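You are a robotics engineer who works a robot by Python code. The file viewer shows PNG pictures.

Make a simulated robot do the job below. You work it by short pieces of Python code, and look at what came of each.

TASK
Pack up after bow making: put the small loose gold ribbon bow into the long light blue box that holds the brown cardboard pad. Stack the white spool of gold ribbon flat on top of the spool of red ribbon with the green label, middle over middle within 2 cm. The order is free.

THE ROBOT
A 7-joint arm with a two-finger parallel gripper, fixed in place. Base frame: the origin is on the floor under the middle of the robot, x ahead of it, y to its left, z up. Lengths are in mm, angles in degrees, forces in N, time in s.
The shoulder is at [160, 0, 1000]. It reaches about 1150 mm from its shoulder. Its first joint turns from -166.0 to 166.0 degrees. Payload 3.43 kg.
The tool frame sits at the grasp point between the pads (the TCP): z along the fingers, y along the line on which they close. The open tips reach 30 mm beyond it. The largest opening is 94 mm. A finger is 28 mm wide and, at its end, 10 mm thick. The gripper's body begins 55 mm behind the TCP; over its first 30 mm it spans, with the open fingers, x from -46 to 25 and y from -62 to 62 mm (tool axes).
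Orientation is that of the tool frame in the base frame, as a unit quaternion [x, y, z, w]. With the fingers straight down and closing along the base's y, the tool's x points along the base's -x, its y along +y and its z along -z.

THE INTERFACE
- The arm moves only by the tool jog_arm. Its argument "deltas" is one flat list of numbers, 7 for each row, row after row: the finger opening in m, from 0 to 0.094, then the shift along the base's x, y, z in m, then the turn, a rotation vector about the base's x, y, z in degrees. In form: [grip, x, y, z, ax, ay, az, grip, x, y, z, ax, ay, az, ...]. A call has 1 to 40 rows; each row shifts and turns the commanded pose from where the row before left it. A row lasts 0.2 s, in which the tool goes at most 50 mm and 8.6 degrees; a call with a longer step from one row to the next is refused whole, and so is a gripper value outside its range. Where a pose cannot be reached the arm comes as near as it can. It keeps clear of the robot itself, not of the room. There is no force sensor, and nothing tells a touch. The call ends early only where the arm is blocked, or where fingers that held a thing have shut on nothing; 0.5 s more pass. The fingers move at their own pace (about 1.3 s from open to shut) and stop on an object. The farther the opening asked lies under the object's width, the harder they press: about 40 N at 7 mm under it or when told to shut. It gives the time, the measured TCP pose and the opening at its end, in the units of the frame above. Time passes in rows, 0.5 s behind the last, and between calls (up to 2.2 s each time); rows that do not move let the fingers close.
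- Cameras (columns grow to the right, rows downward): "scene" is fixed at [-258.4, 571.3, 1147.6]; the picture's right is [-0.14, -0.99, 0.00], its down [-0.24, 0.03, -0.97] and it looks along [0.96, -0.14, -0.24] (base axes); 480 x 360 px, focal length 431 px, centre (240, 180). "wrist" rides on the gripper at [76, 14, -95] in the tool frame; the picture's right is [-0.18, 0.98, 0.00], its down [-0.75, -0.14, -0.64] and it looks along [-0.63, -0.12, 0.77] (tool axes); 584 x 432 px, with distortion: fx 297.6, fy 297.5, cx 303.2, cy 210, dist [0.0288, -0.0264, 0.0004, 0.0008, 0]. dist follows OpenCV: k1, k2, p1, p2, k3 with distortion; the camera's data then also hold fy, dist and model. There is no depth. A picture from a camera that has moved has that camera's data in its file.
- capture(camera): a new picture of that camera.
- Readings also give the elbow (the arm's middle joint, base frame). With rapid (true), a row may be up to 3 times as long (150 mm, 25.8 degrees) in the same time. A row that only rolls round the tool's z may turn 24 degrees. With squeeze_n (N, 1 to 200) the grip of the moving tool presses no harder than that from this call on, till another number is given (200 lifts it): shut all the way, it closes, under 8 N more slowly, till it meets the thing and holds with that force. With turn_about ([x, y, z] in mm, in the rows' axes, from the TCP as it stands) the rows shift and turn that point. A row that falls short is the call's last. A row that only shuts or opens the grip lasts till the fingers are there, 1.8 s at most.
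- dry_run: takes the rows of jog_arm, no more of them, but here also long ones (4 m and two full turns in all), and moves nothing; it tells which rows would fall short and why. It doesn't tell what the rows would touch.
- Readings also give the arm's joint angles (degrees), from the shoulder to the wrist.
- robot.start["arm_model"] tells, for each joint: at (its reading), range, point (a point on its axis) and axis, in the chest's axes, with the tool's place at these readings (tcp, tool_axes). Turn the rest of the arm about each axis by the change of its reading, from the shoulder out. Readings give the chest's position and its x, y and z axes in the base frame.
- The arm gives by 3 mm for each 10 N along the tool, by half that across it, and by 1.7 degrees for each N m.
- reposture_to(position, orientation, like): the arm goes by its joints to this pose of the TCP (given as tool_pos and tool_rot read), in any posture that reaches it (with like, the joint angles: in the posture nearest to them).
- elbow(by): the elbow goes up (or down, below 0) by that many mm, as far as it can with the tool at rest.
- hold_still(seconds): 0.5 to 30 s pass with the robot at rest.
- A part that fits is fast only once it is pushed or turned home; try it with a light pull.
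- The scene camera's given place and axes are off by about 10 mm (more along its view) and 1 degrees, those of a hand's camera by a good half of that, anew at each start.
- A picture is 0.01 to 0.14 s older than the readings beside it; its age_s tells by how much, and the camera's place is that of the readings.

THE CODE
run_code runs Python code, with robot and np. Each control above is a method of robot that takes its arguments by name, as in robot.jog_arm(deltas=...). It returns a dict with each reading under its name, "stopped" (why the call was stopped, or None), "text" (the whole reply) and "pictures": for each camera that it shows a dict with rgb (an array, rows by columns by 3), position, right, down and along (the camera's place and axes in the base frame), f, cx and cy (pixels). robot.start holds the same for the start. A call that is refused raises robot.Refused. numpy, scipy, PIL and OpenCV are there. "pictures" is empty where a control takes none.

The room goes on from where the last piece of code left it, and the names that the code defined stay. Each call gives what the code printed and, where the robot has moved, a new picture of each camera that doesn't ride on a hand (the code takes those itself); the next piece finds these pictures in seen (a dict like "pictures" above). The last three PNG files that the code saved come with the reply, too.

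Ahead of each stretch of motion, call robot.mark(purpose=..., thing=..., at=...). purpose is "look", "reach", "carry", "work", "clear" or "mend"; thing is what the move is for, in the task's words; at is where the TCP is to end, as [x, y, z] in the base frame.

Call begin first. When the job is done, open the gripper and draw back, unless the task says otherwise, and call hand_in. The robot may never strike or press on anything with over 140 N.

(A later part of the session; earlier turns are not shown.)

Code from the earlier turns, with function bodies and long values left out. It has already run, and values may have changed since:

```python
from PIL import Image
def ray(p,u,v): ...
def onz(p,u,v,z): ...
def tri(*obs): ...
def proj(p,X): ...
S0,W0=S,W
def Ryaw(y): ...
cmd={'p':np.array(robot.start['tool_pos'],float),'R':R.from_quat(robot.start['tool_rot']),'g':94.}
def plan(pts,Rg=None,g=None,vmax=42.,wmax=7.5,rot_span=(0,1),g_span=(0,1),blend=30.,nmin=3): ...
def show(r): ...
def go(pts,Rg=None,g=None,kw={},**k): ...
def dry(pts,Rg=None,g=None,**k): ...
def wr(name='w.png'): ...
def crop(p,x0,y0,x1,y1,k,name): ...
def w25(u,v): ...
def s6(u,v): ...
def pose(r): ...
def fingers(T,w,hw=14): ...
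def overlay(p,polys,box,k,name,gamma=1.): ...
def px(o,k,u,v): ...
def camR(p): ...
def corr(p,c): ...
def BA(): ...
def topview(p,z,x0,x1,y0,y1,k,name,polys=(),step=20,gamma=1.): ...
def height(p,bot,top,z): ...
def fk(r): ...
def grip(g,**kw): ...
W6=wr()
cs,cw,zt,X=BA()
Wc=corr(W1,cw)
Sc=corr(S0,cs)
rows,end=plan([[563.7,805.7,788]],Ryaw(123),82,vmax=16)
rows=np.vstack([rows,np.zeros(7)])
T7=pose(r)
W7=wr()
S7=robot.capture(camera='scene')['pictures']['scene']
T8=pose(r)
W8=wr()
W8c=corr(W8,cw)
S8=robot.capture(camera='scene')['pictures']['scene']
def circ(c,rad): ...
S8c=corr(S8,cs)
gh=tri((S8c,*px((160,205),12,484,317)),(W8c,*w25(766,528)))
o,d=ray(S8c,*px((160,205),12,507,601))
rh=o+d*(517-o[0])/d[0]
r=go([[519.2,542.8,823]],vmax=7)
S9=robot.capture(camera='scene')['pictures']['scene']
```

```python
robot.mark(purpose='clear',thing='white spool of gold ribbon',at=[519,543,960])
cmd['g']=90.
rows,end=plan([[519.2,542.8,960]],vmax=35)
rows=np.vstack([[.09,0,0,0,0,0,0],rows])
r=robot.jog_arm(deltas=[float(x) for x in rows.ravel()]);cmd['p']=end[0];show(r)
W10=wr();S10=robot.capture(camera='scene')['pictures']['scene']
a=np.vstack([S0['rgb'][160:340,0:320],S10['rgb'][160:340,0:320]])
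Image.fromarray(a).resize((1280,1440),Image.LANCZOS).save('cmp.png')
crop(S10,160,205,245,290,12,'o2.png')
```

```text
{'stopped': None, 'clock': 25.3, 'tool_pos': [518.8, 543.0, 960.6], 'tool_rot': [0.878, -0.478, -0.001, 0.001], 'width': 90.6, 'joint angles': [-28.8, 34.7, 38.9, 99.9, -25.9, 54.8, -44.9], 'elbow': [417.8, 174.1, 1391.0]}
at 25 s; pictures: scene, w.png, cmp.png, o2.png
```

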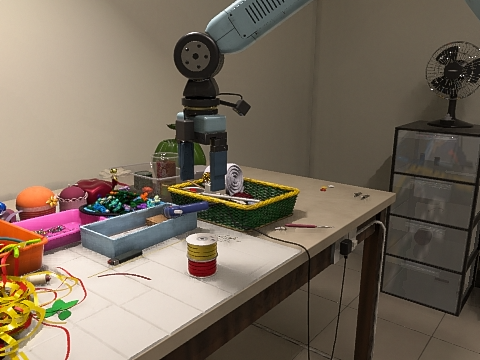

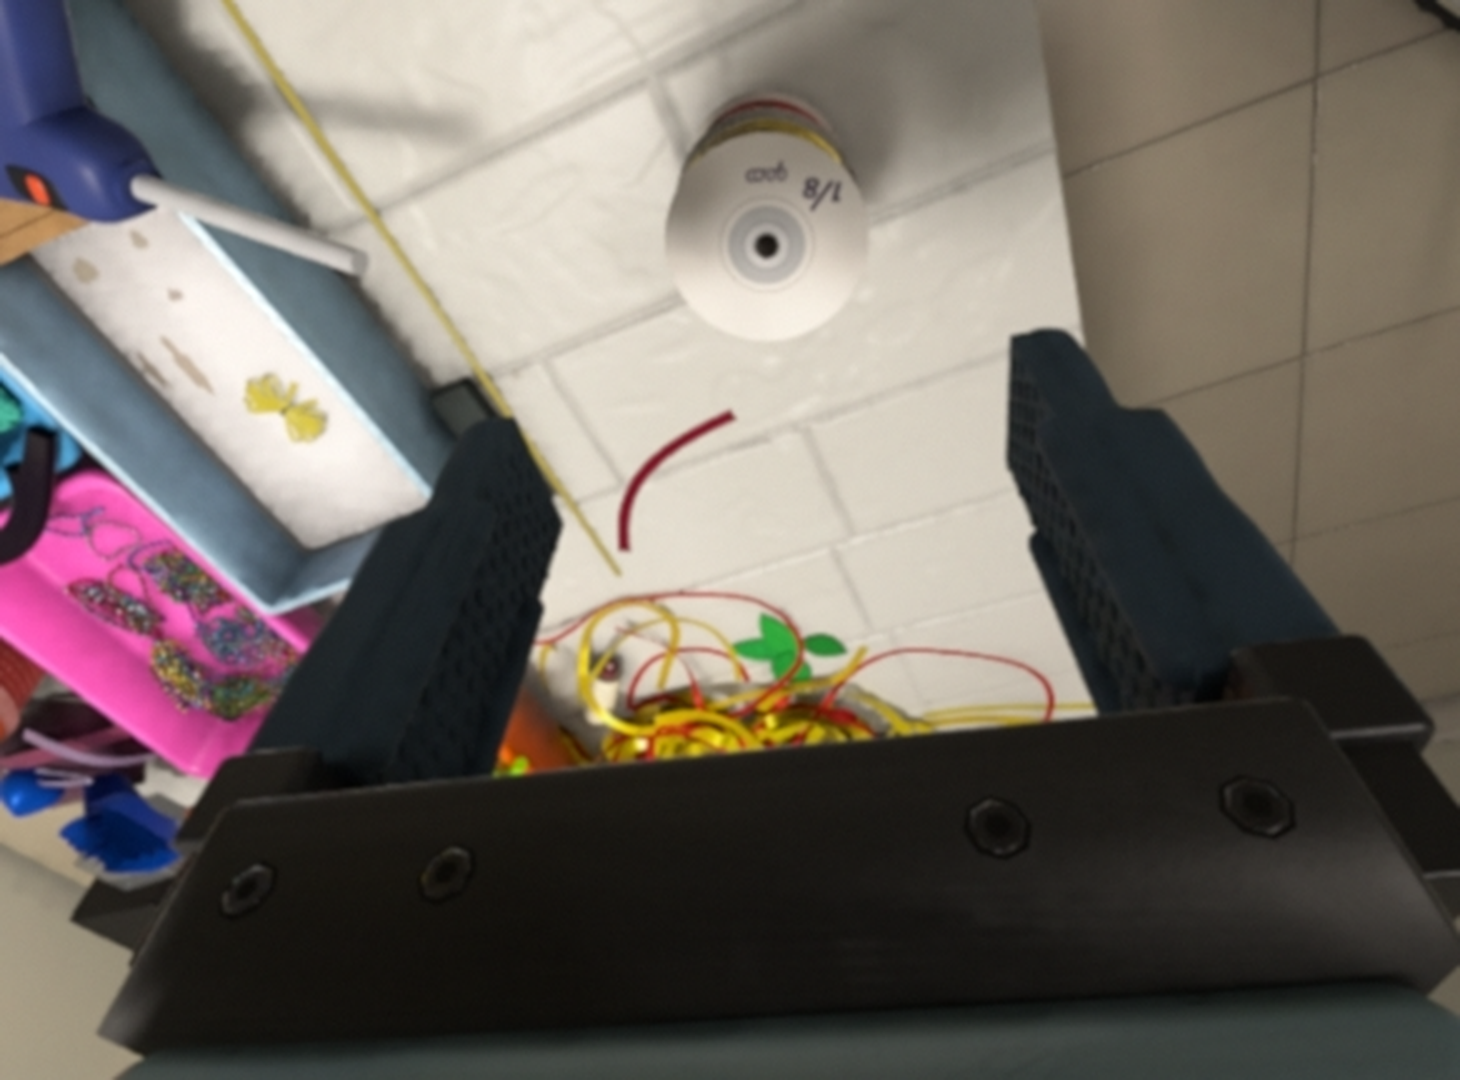

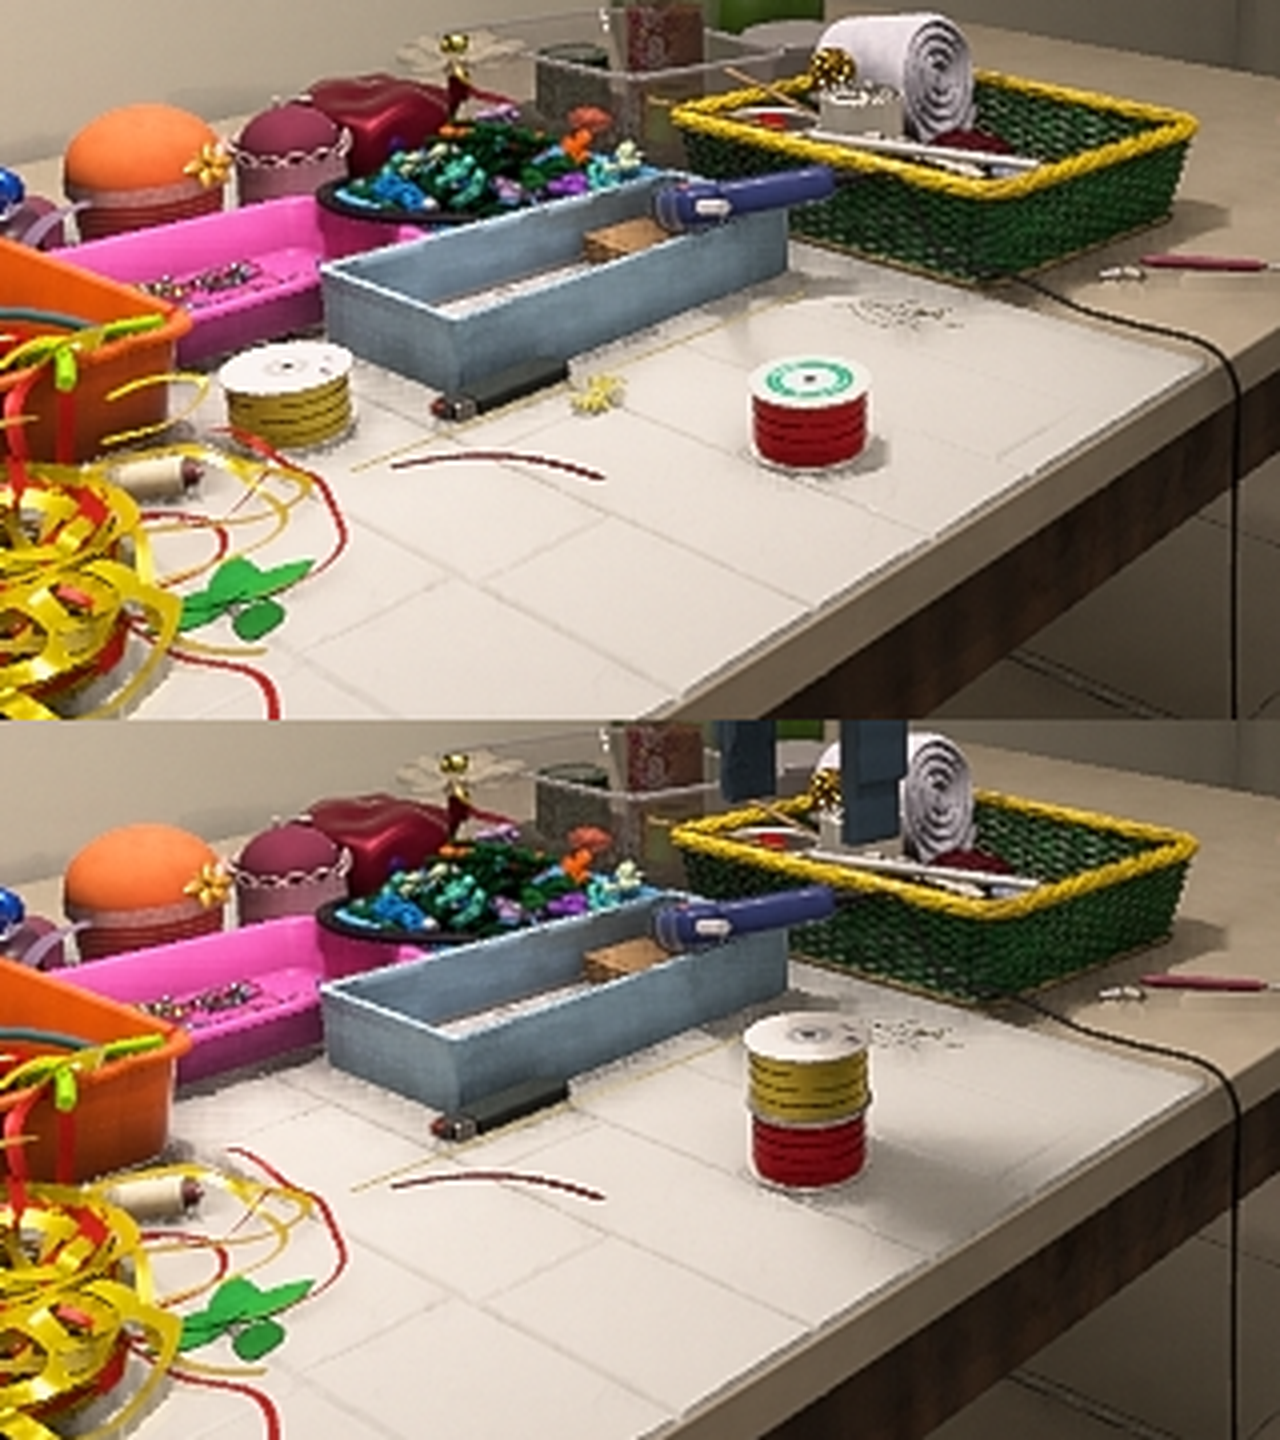

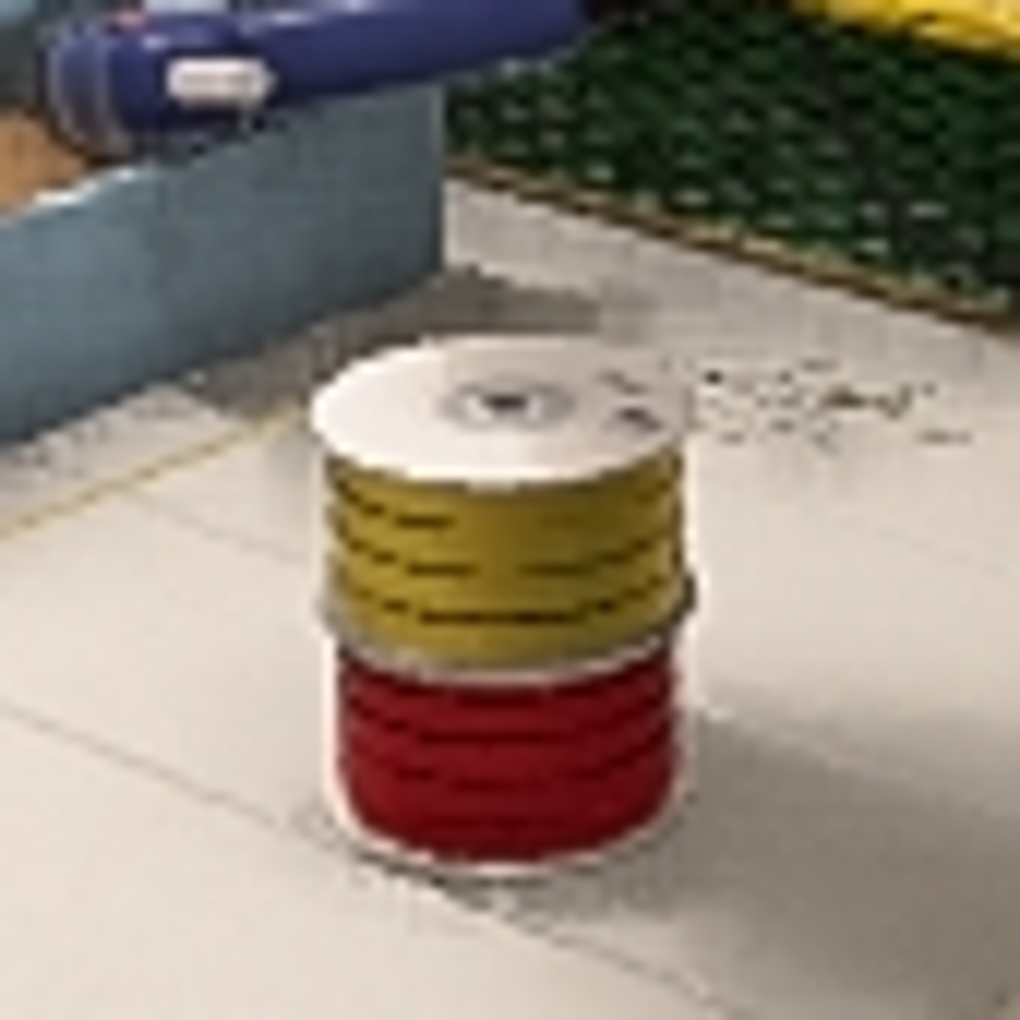

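```python
ims=[np.array(Image.fromarray(p['rgb'][235:305,0:100]).resize((800,560),Image.BICUBIC)) for p in (S0,S7,S8,S10)]
Image.fromarray(np.vstack([np.hstack(ims[:2]),np.hstack(ims[2:])])).save('cmp.png')
crop(W10,195,225,335,315,10,'c.png')
S10c=corr(S10,cs);W10c=corr(W10,cw)
print('gold hole',tri((S10c,*px((160,205),12,503,401)),(W10c,*w25(766,245))),'red',rh)
```

```text
gold hole (array([515.8, 545. , 820.6]), [1.5, 1.5]) red [517.   546.25 785.18]
at 25 s; pictures: cmp.png, c.png
```

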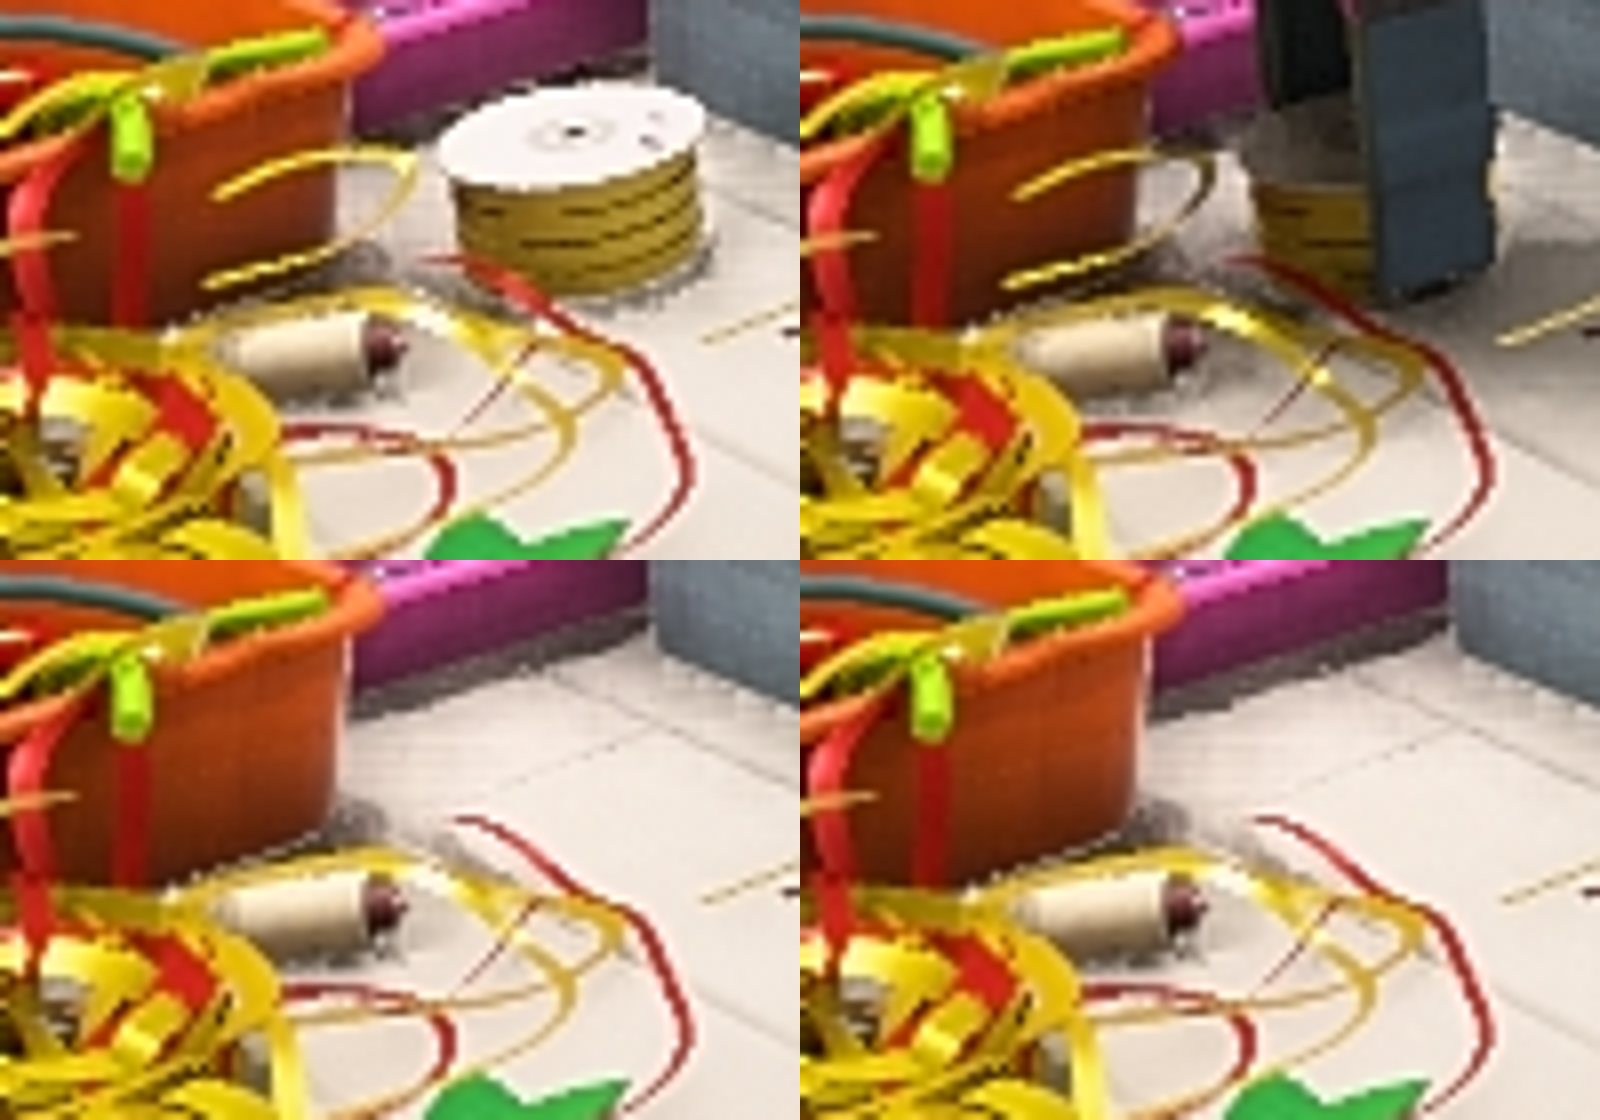

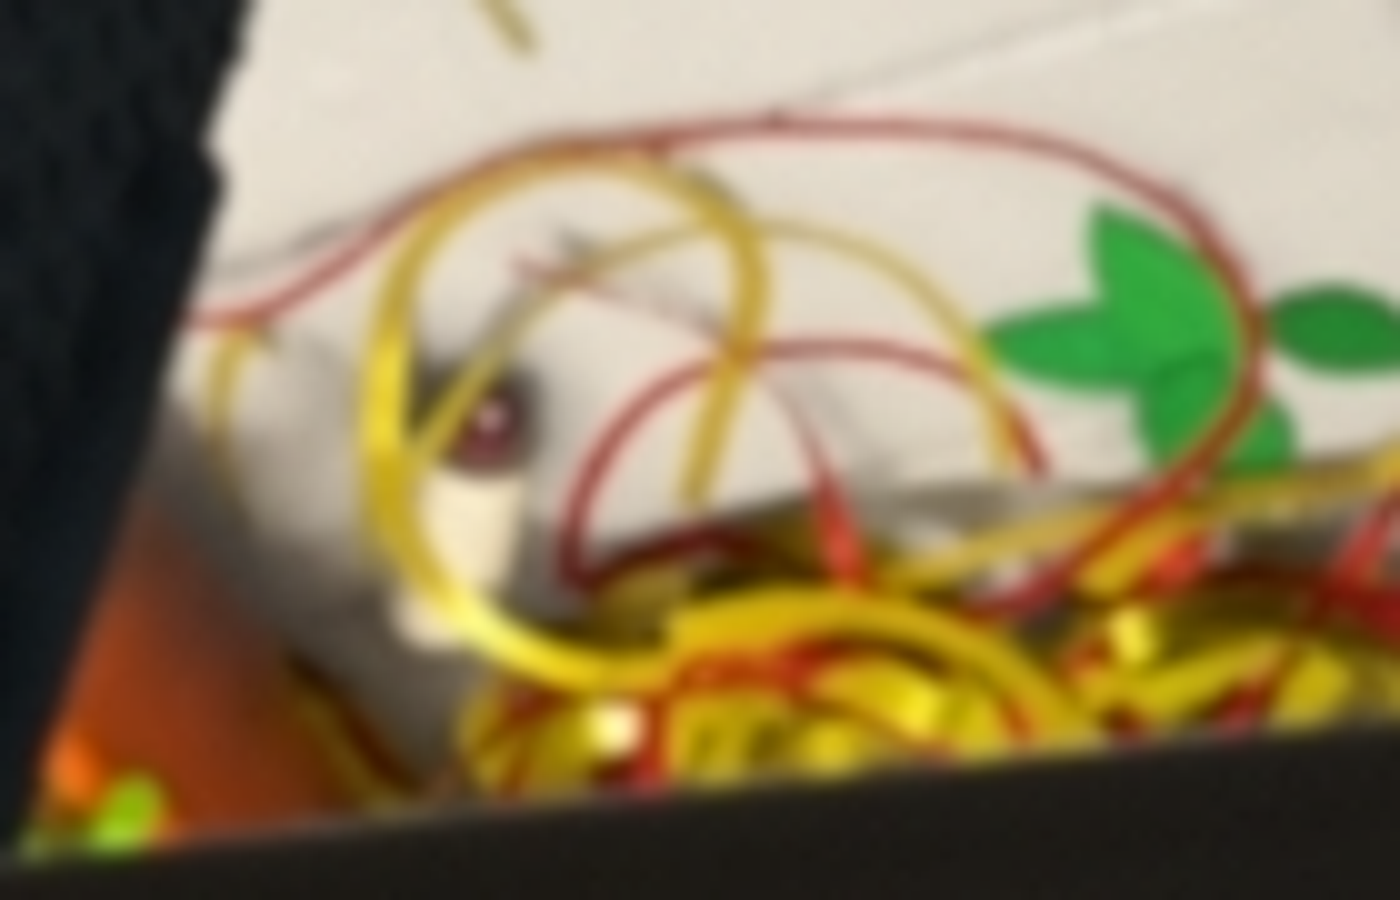

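```python
Sm=np.mean([robot.capture(camera='scene')['pictures']['scene']['rgb'].astype(float) for _ in range(4)],0)
d=np.abs(Sm-S0['rgb']).max(2)
Image.fromarray(np.clip(d*3,0,255).astype(np.uint8)).resize((1440,1080),Image.NEAREST).save('d.png')
def c14(u,v): return px((10,225),14,u,v)
def c6(u,v): return px((410,80),6,u,v)
print('upper end',tri((Sc,*c14(232,482)),(Wc,*c6(985,686))),'lower end',tri((Sc,*c14(215,638)),(Wc,*c6(982,572))),'tip',tri((Sc,*c14(580,425)),(Wc,*c6(612,720))))
for q in ((265,340),(228,350),(215,410),(230,490)): print(onz(W10c,*px((195,225),10,*q),752),proj(S10c,onz(W10c,*px((195,225),10,*q),752)))
a=overlay(W6,[],(290,170,430,300),5,None,.7);b=overlay(W7,[],(290,170,430,300),5,None,.7)
Image.fromarray(np.hstack([a,b])).save('c.png')
ims=[np.array(Image.fromarray(a[215:360,0:110].astype(np.uint8)).resize((770,1015),Image.BICUBIC)) for a in (S0['rgb'],Sm)]
Image.fromarray(np.hstack(ims)).save('cmp.png')
```

```text
upper end (array([501. , 871.8, 798.8]), [0.3, 0.3]) lower end (array([489.9, 872. , 781.6]), [0.3, 0.3]) tip (array([536.6, 839. , 789.8]), [0.3, 0.3])
[530.12 839.34 752.  ] [[ 51.62 274.06]]
[534.82 843.8  752.  ] [[ 49.96 273.08]]
[533.6  858.64 752.  ] [[ 41.85 273.74]]
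[527.14 877.37 752.  ] [[ 30.68 275.73]]
at 25 s; pictures: d.png, c.png, cmp.png
```

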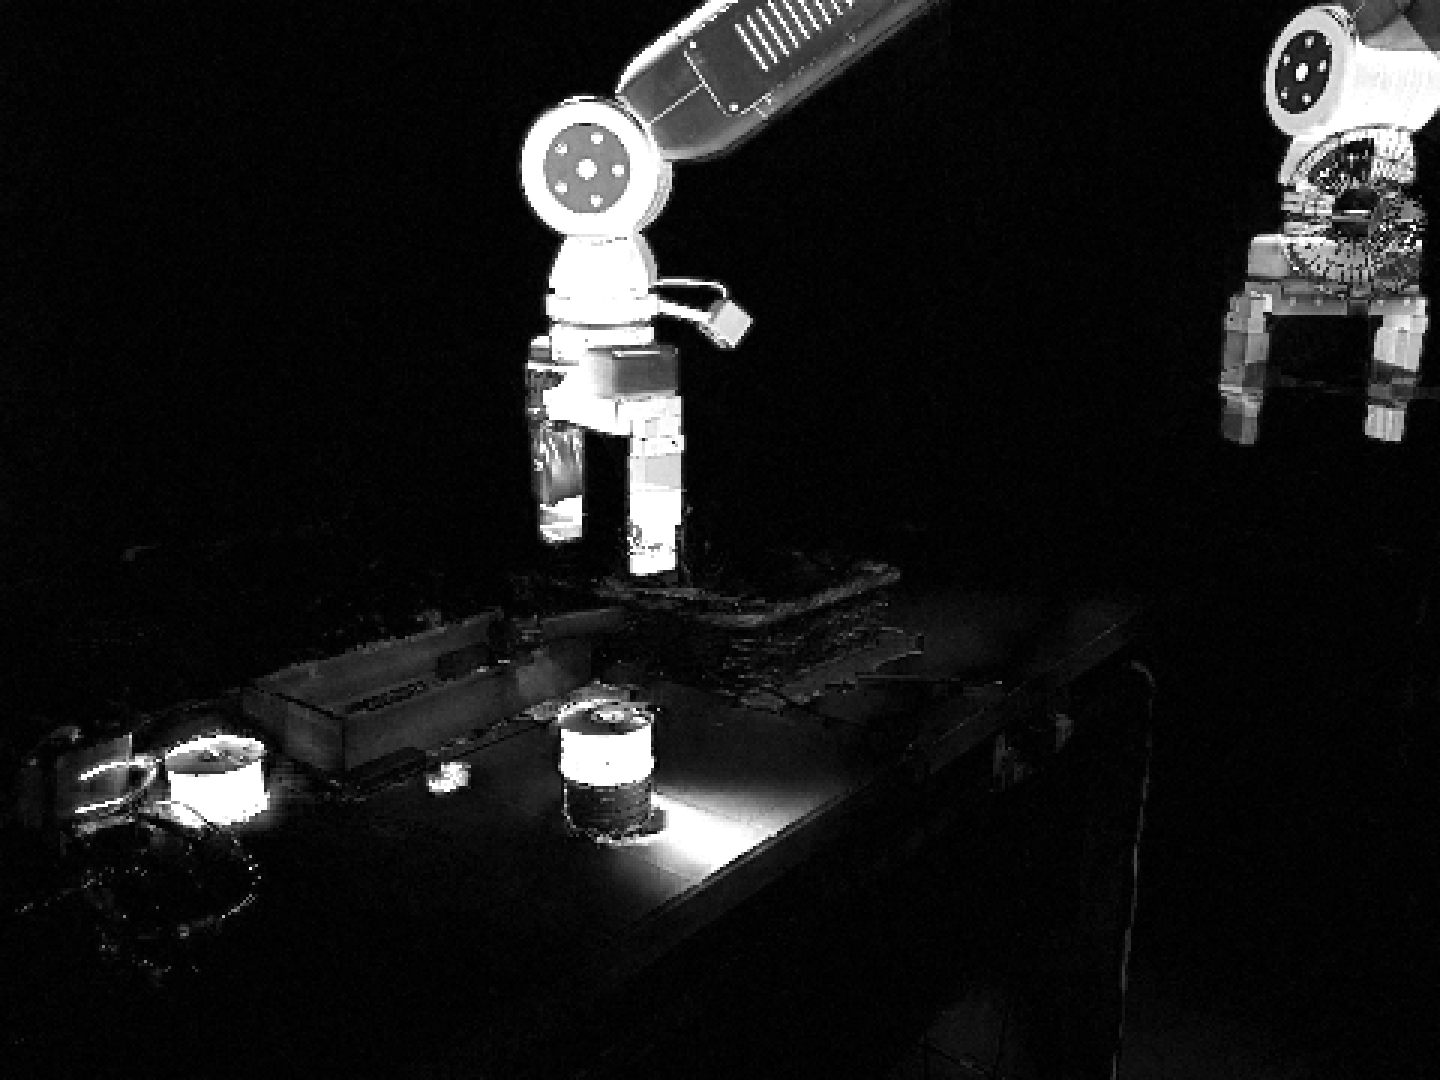

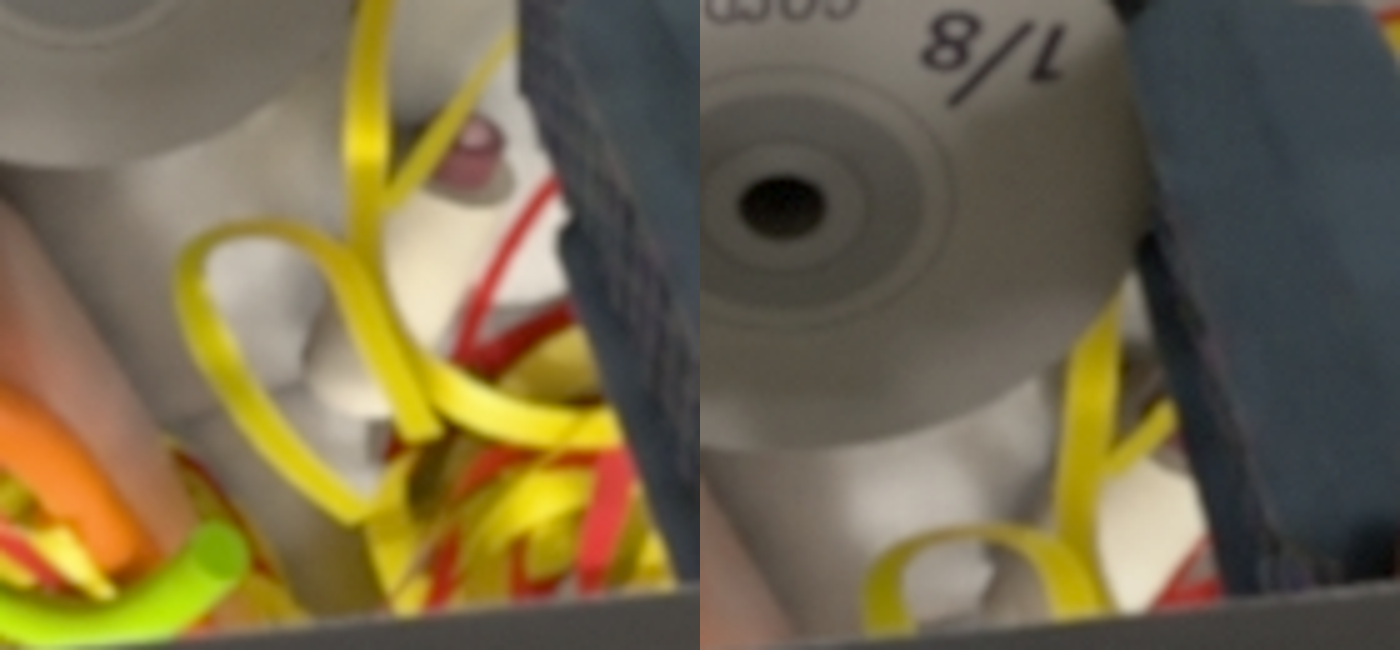

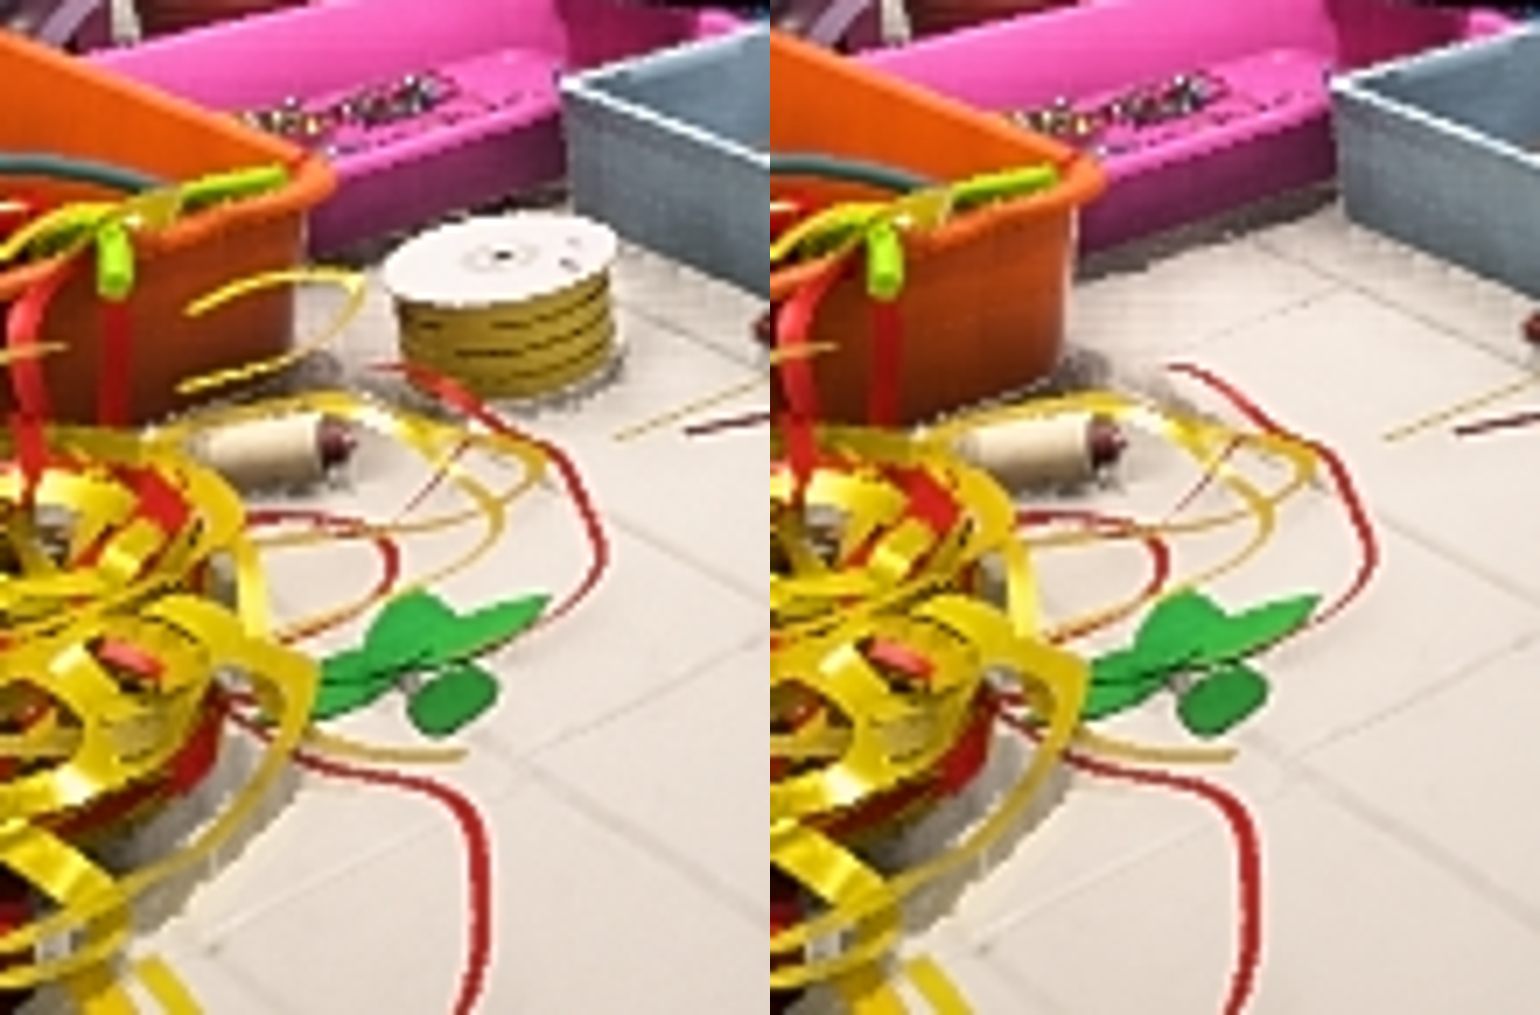

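Request:
hand_in()

```text
Handed in.
```

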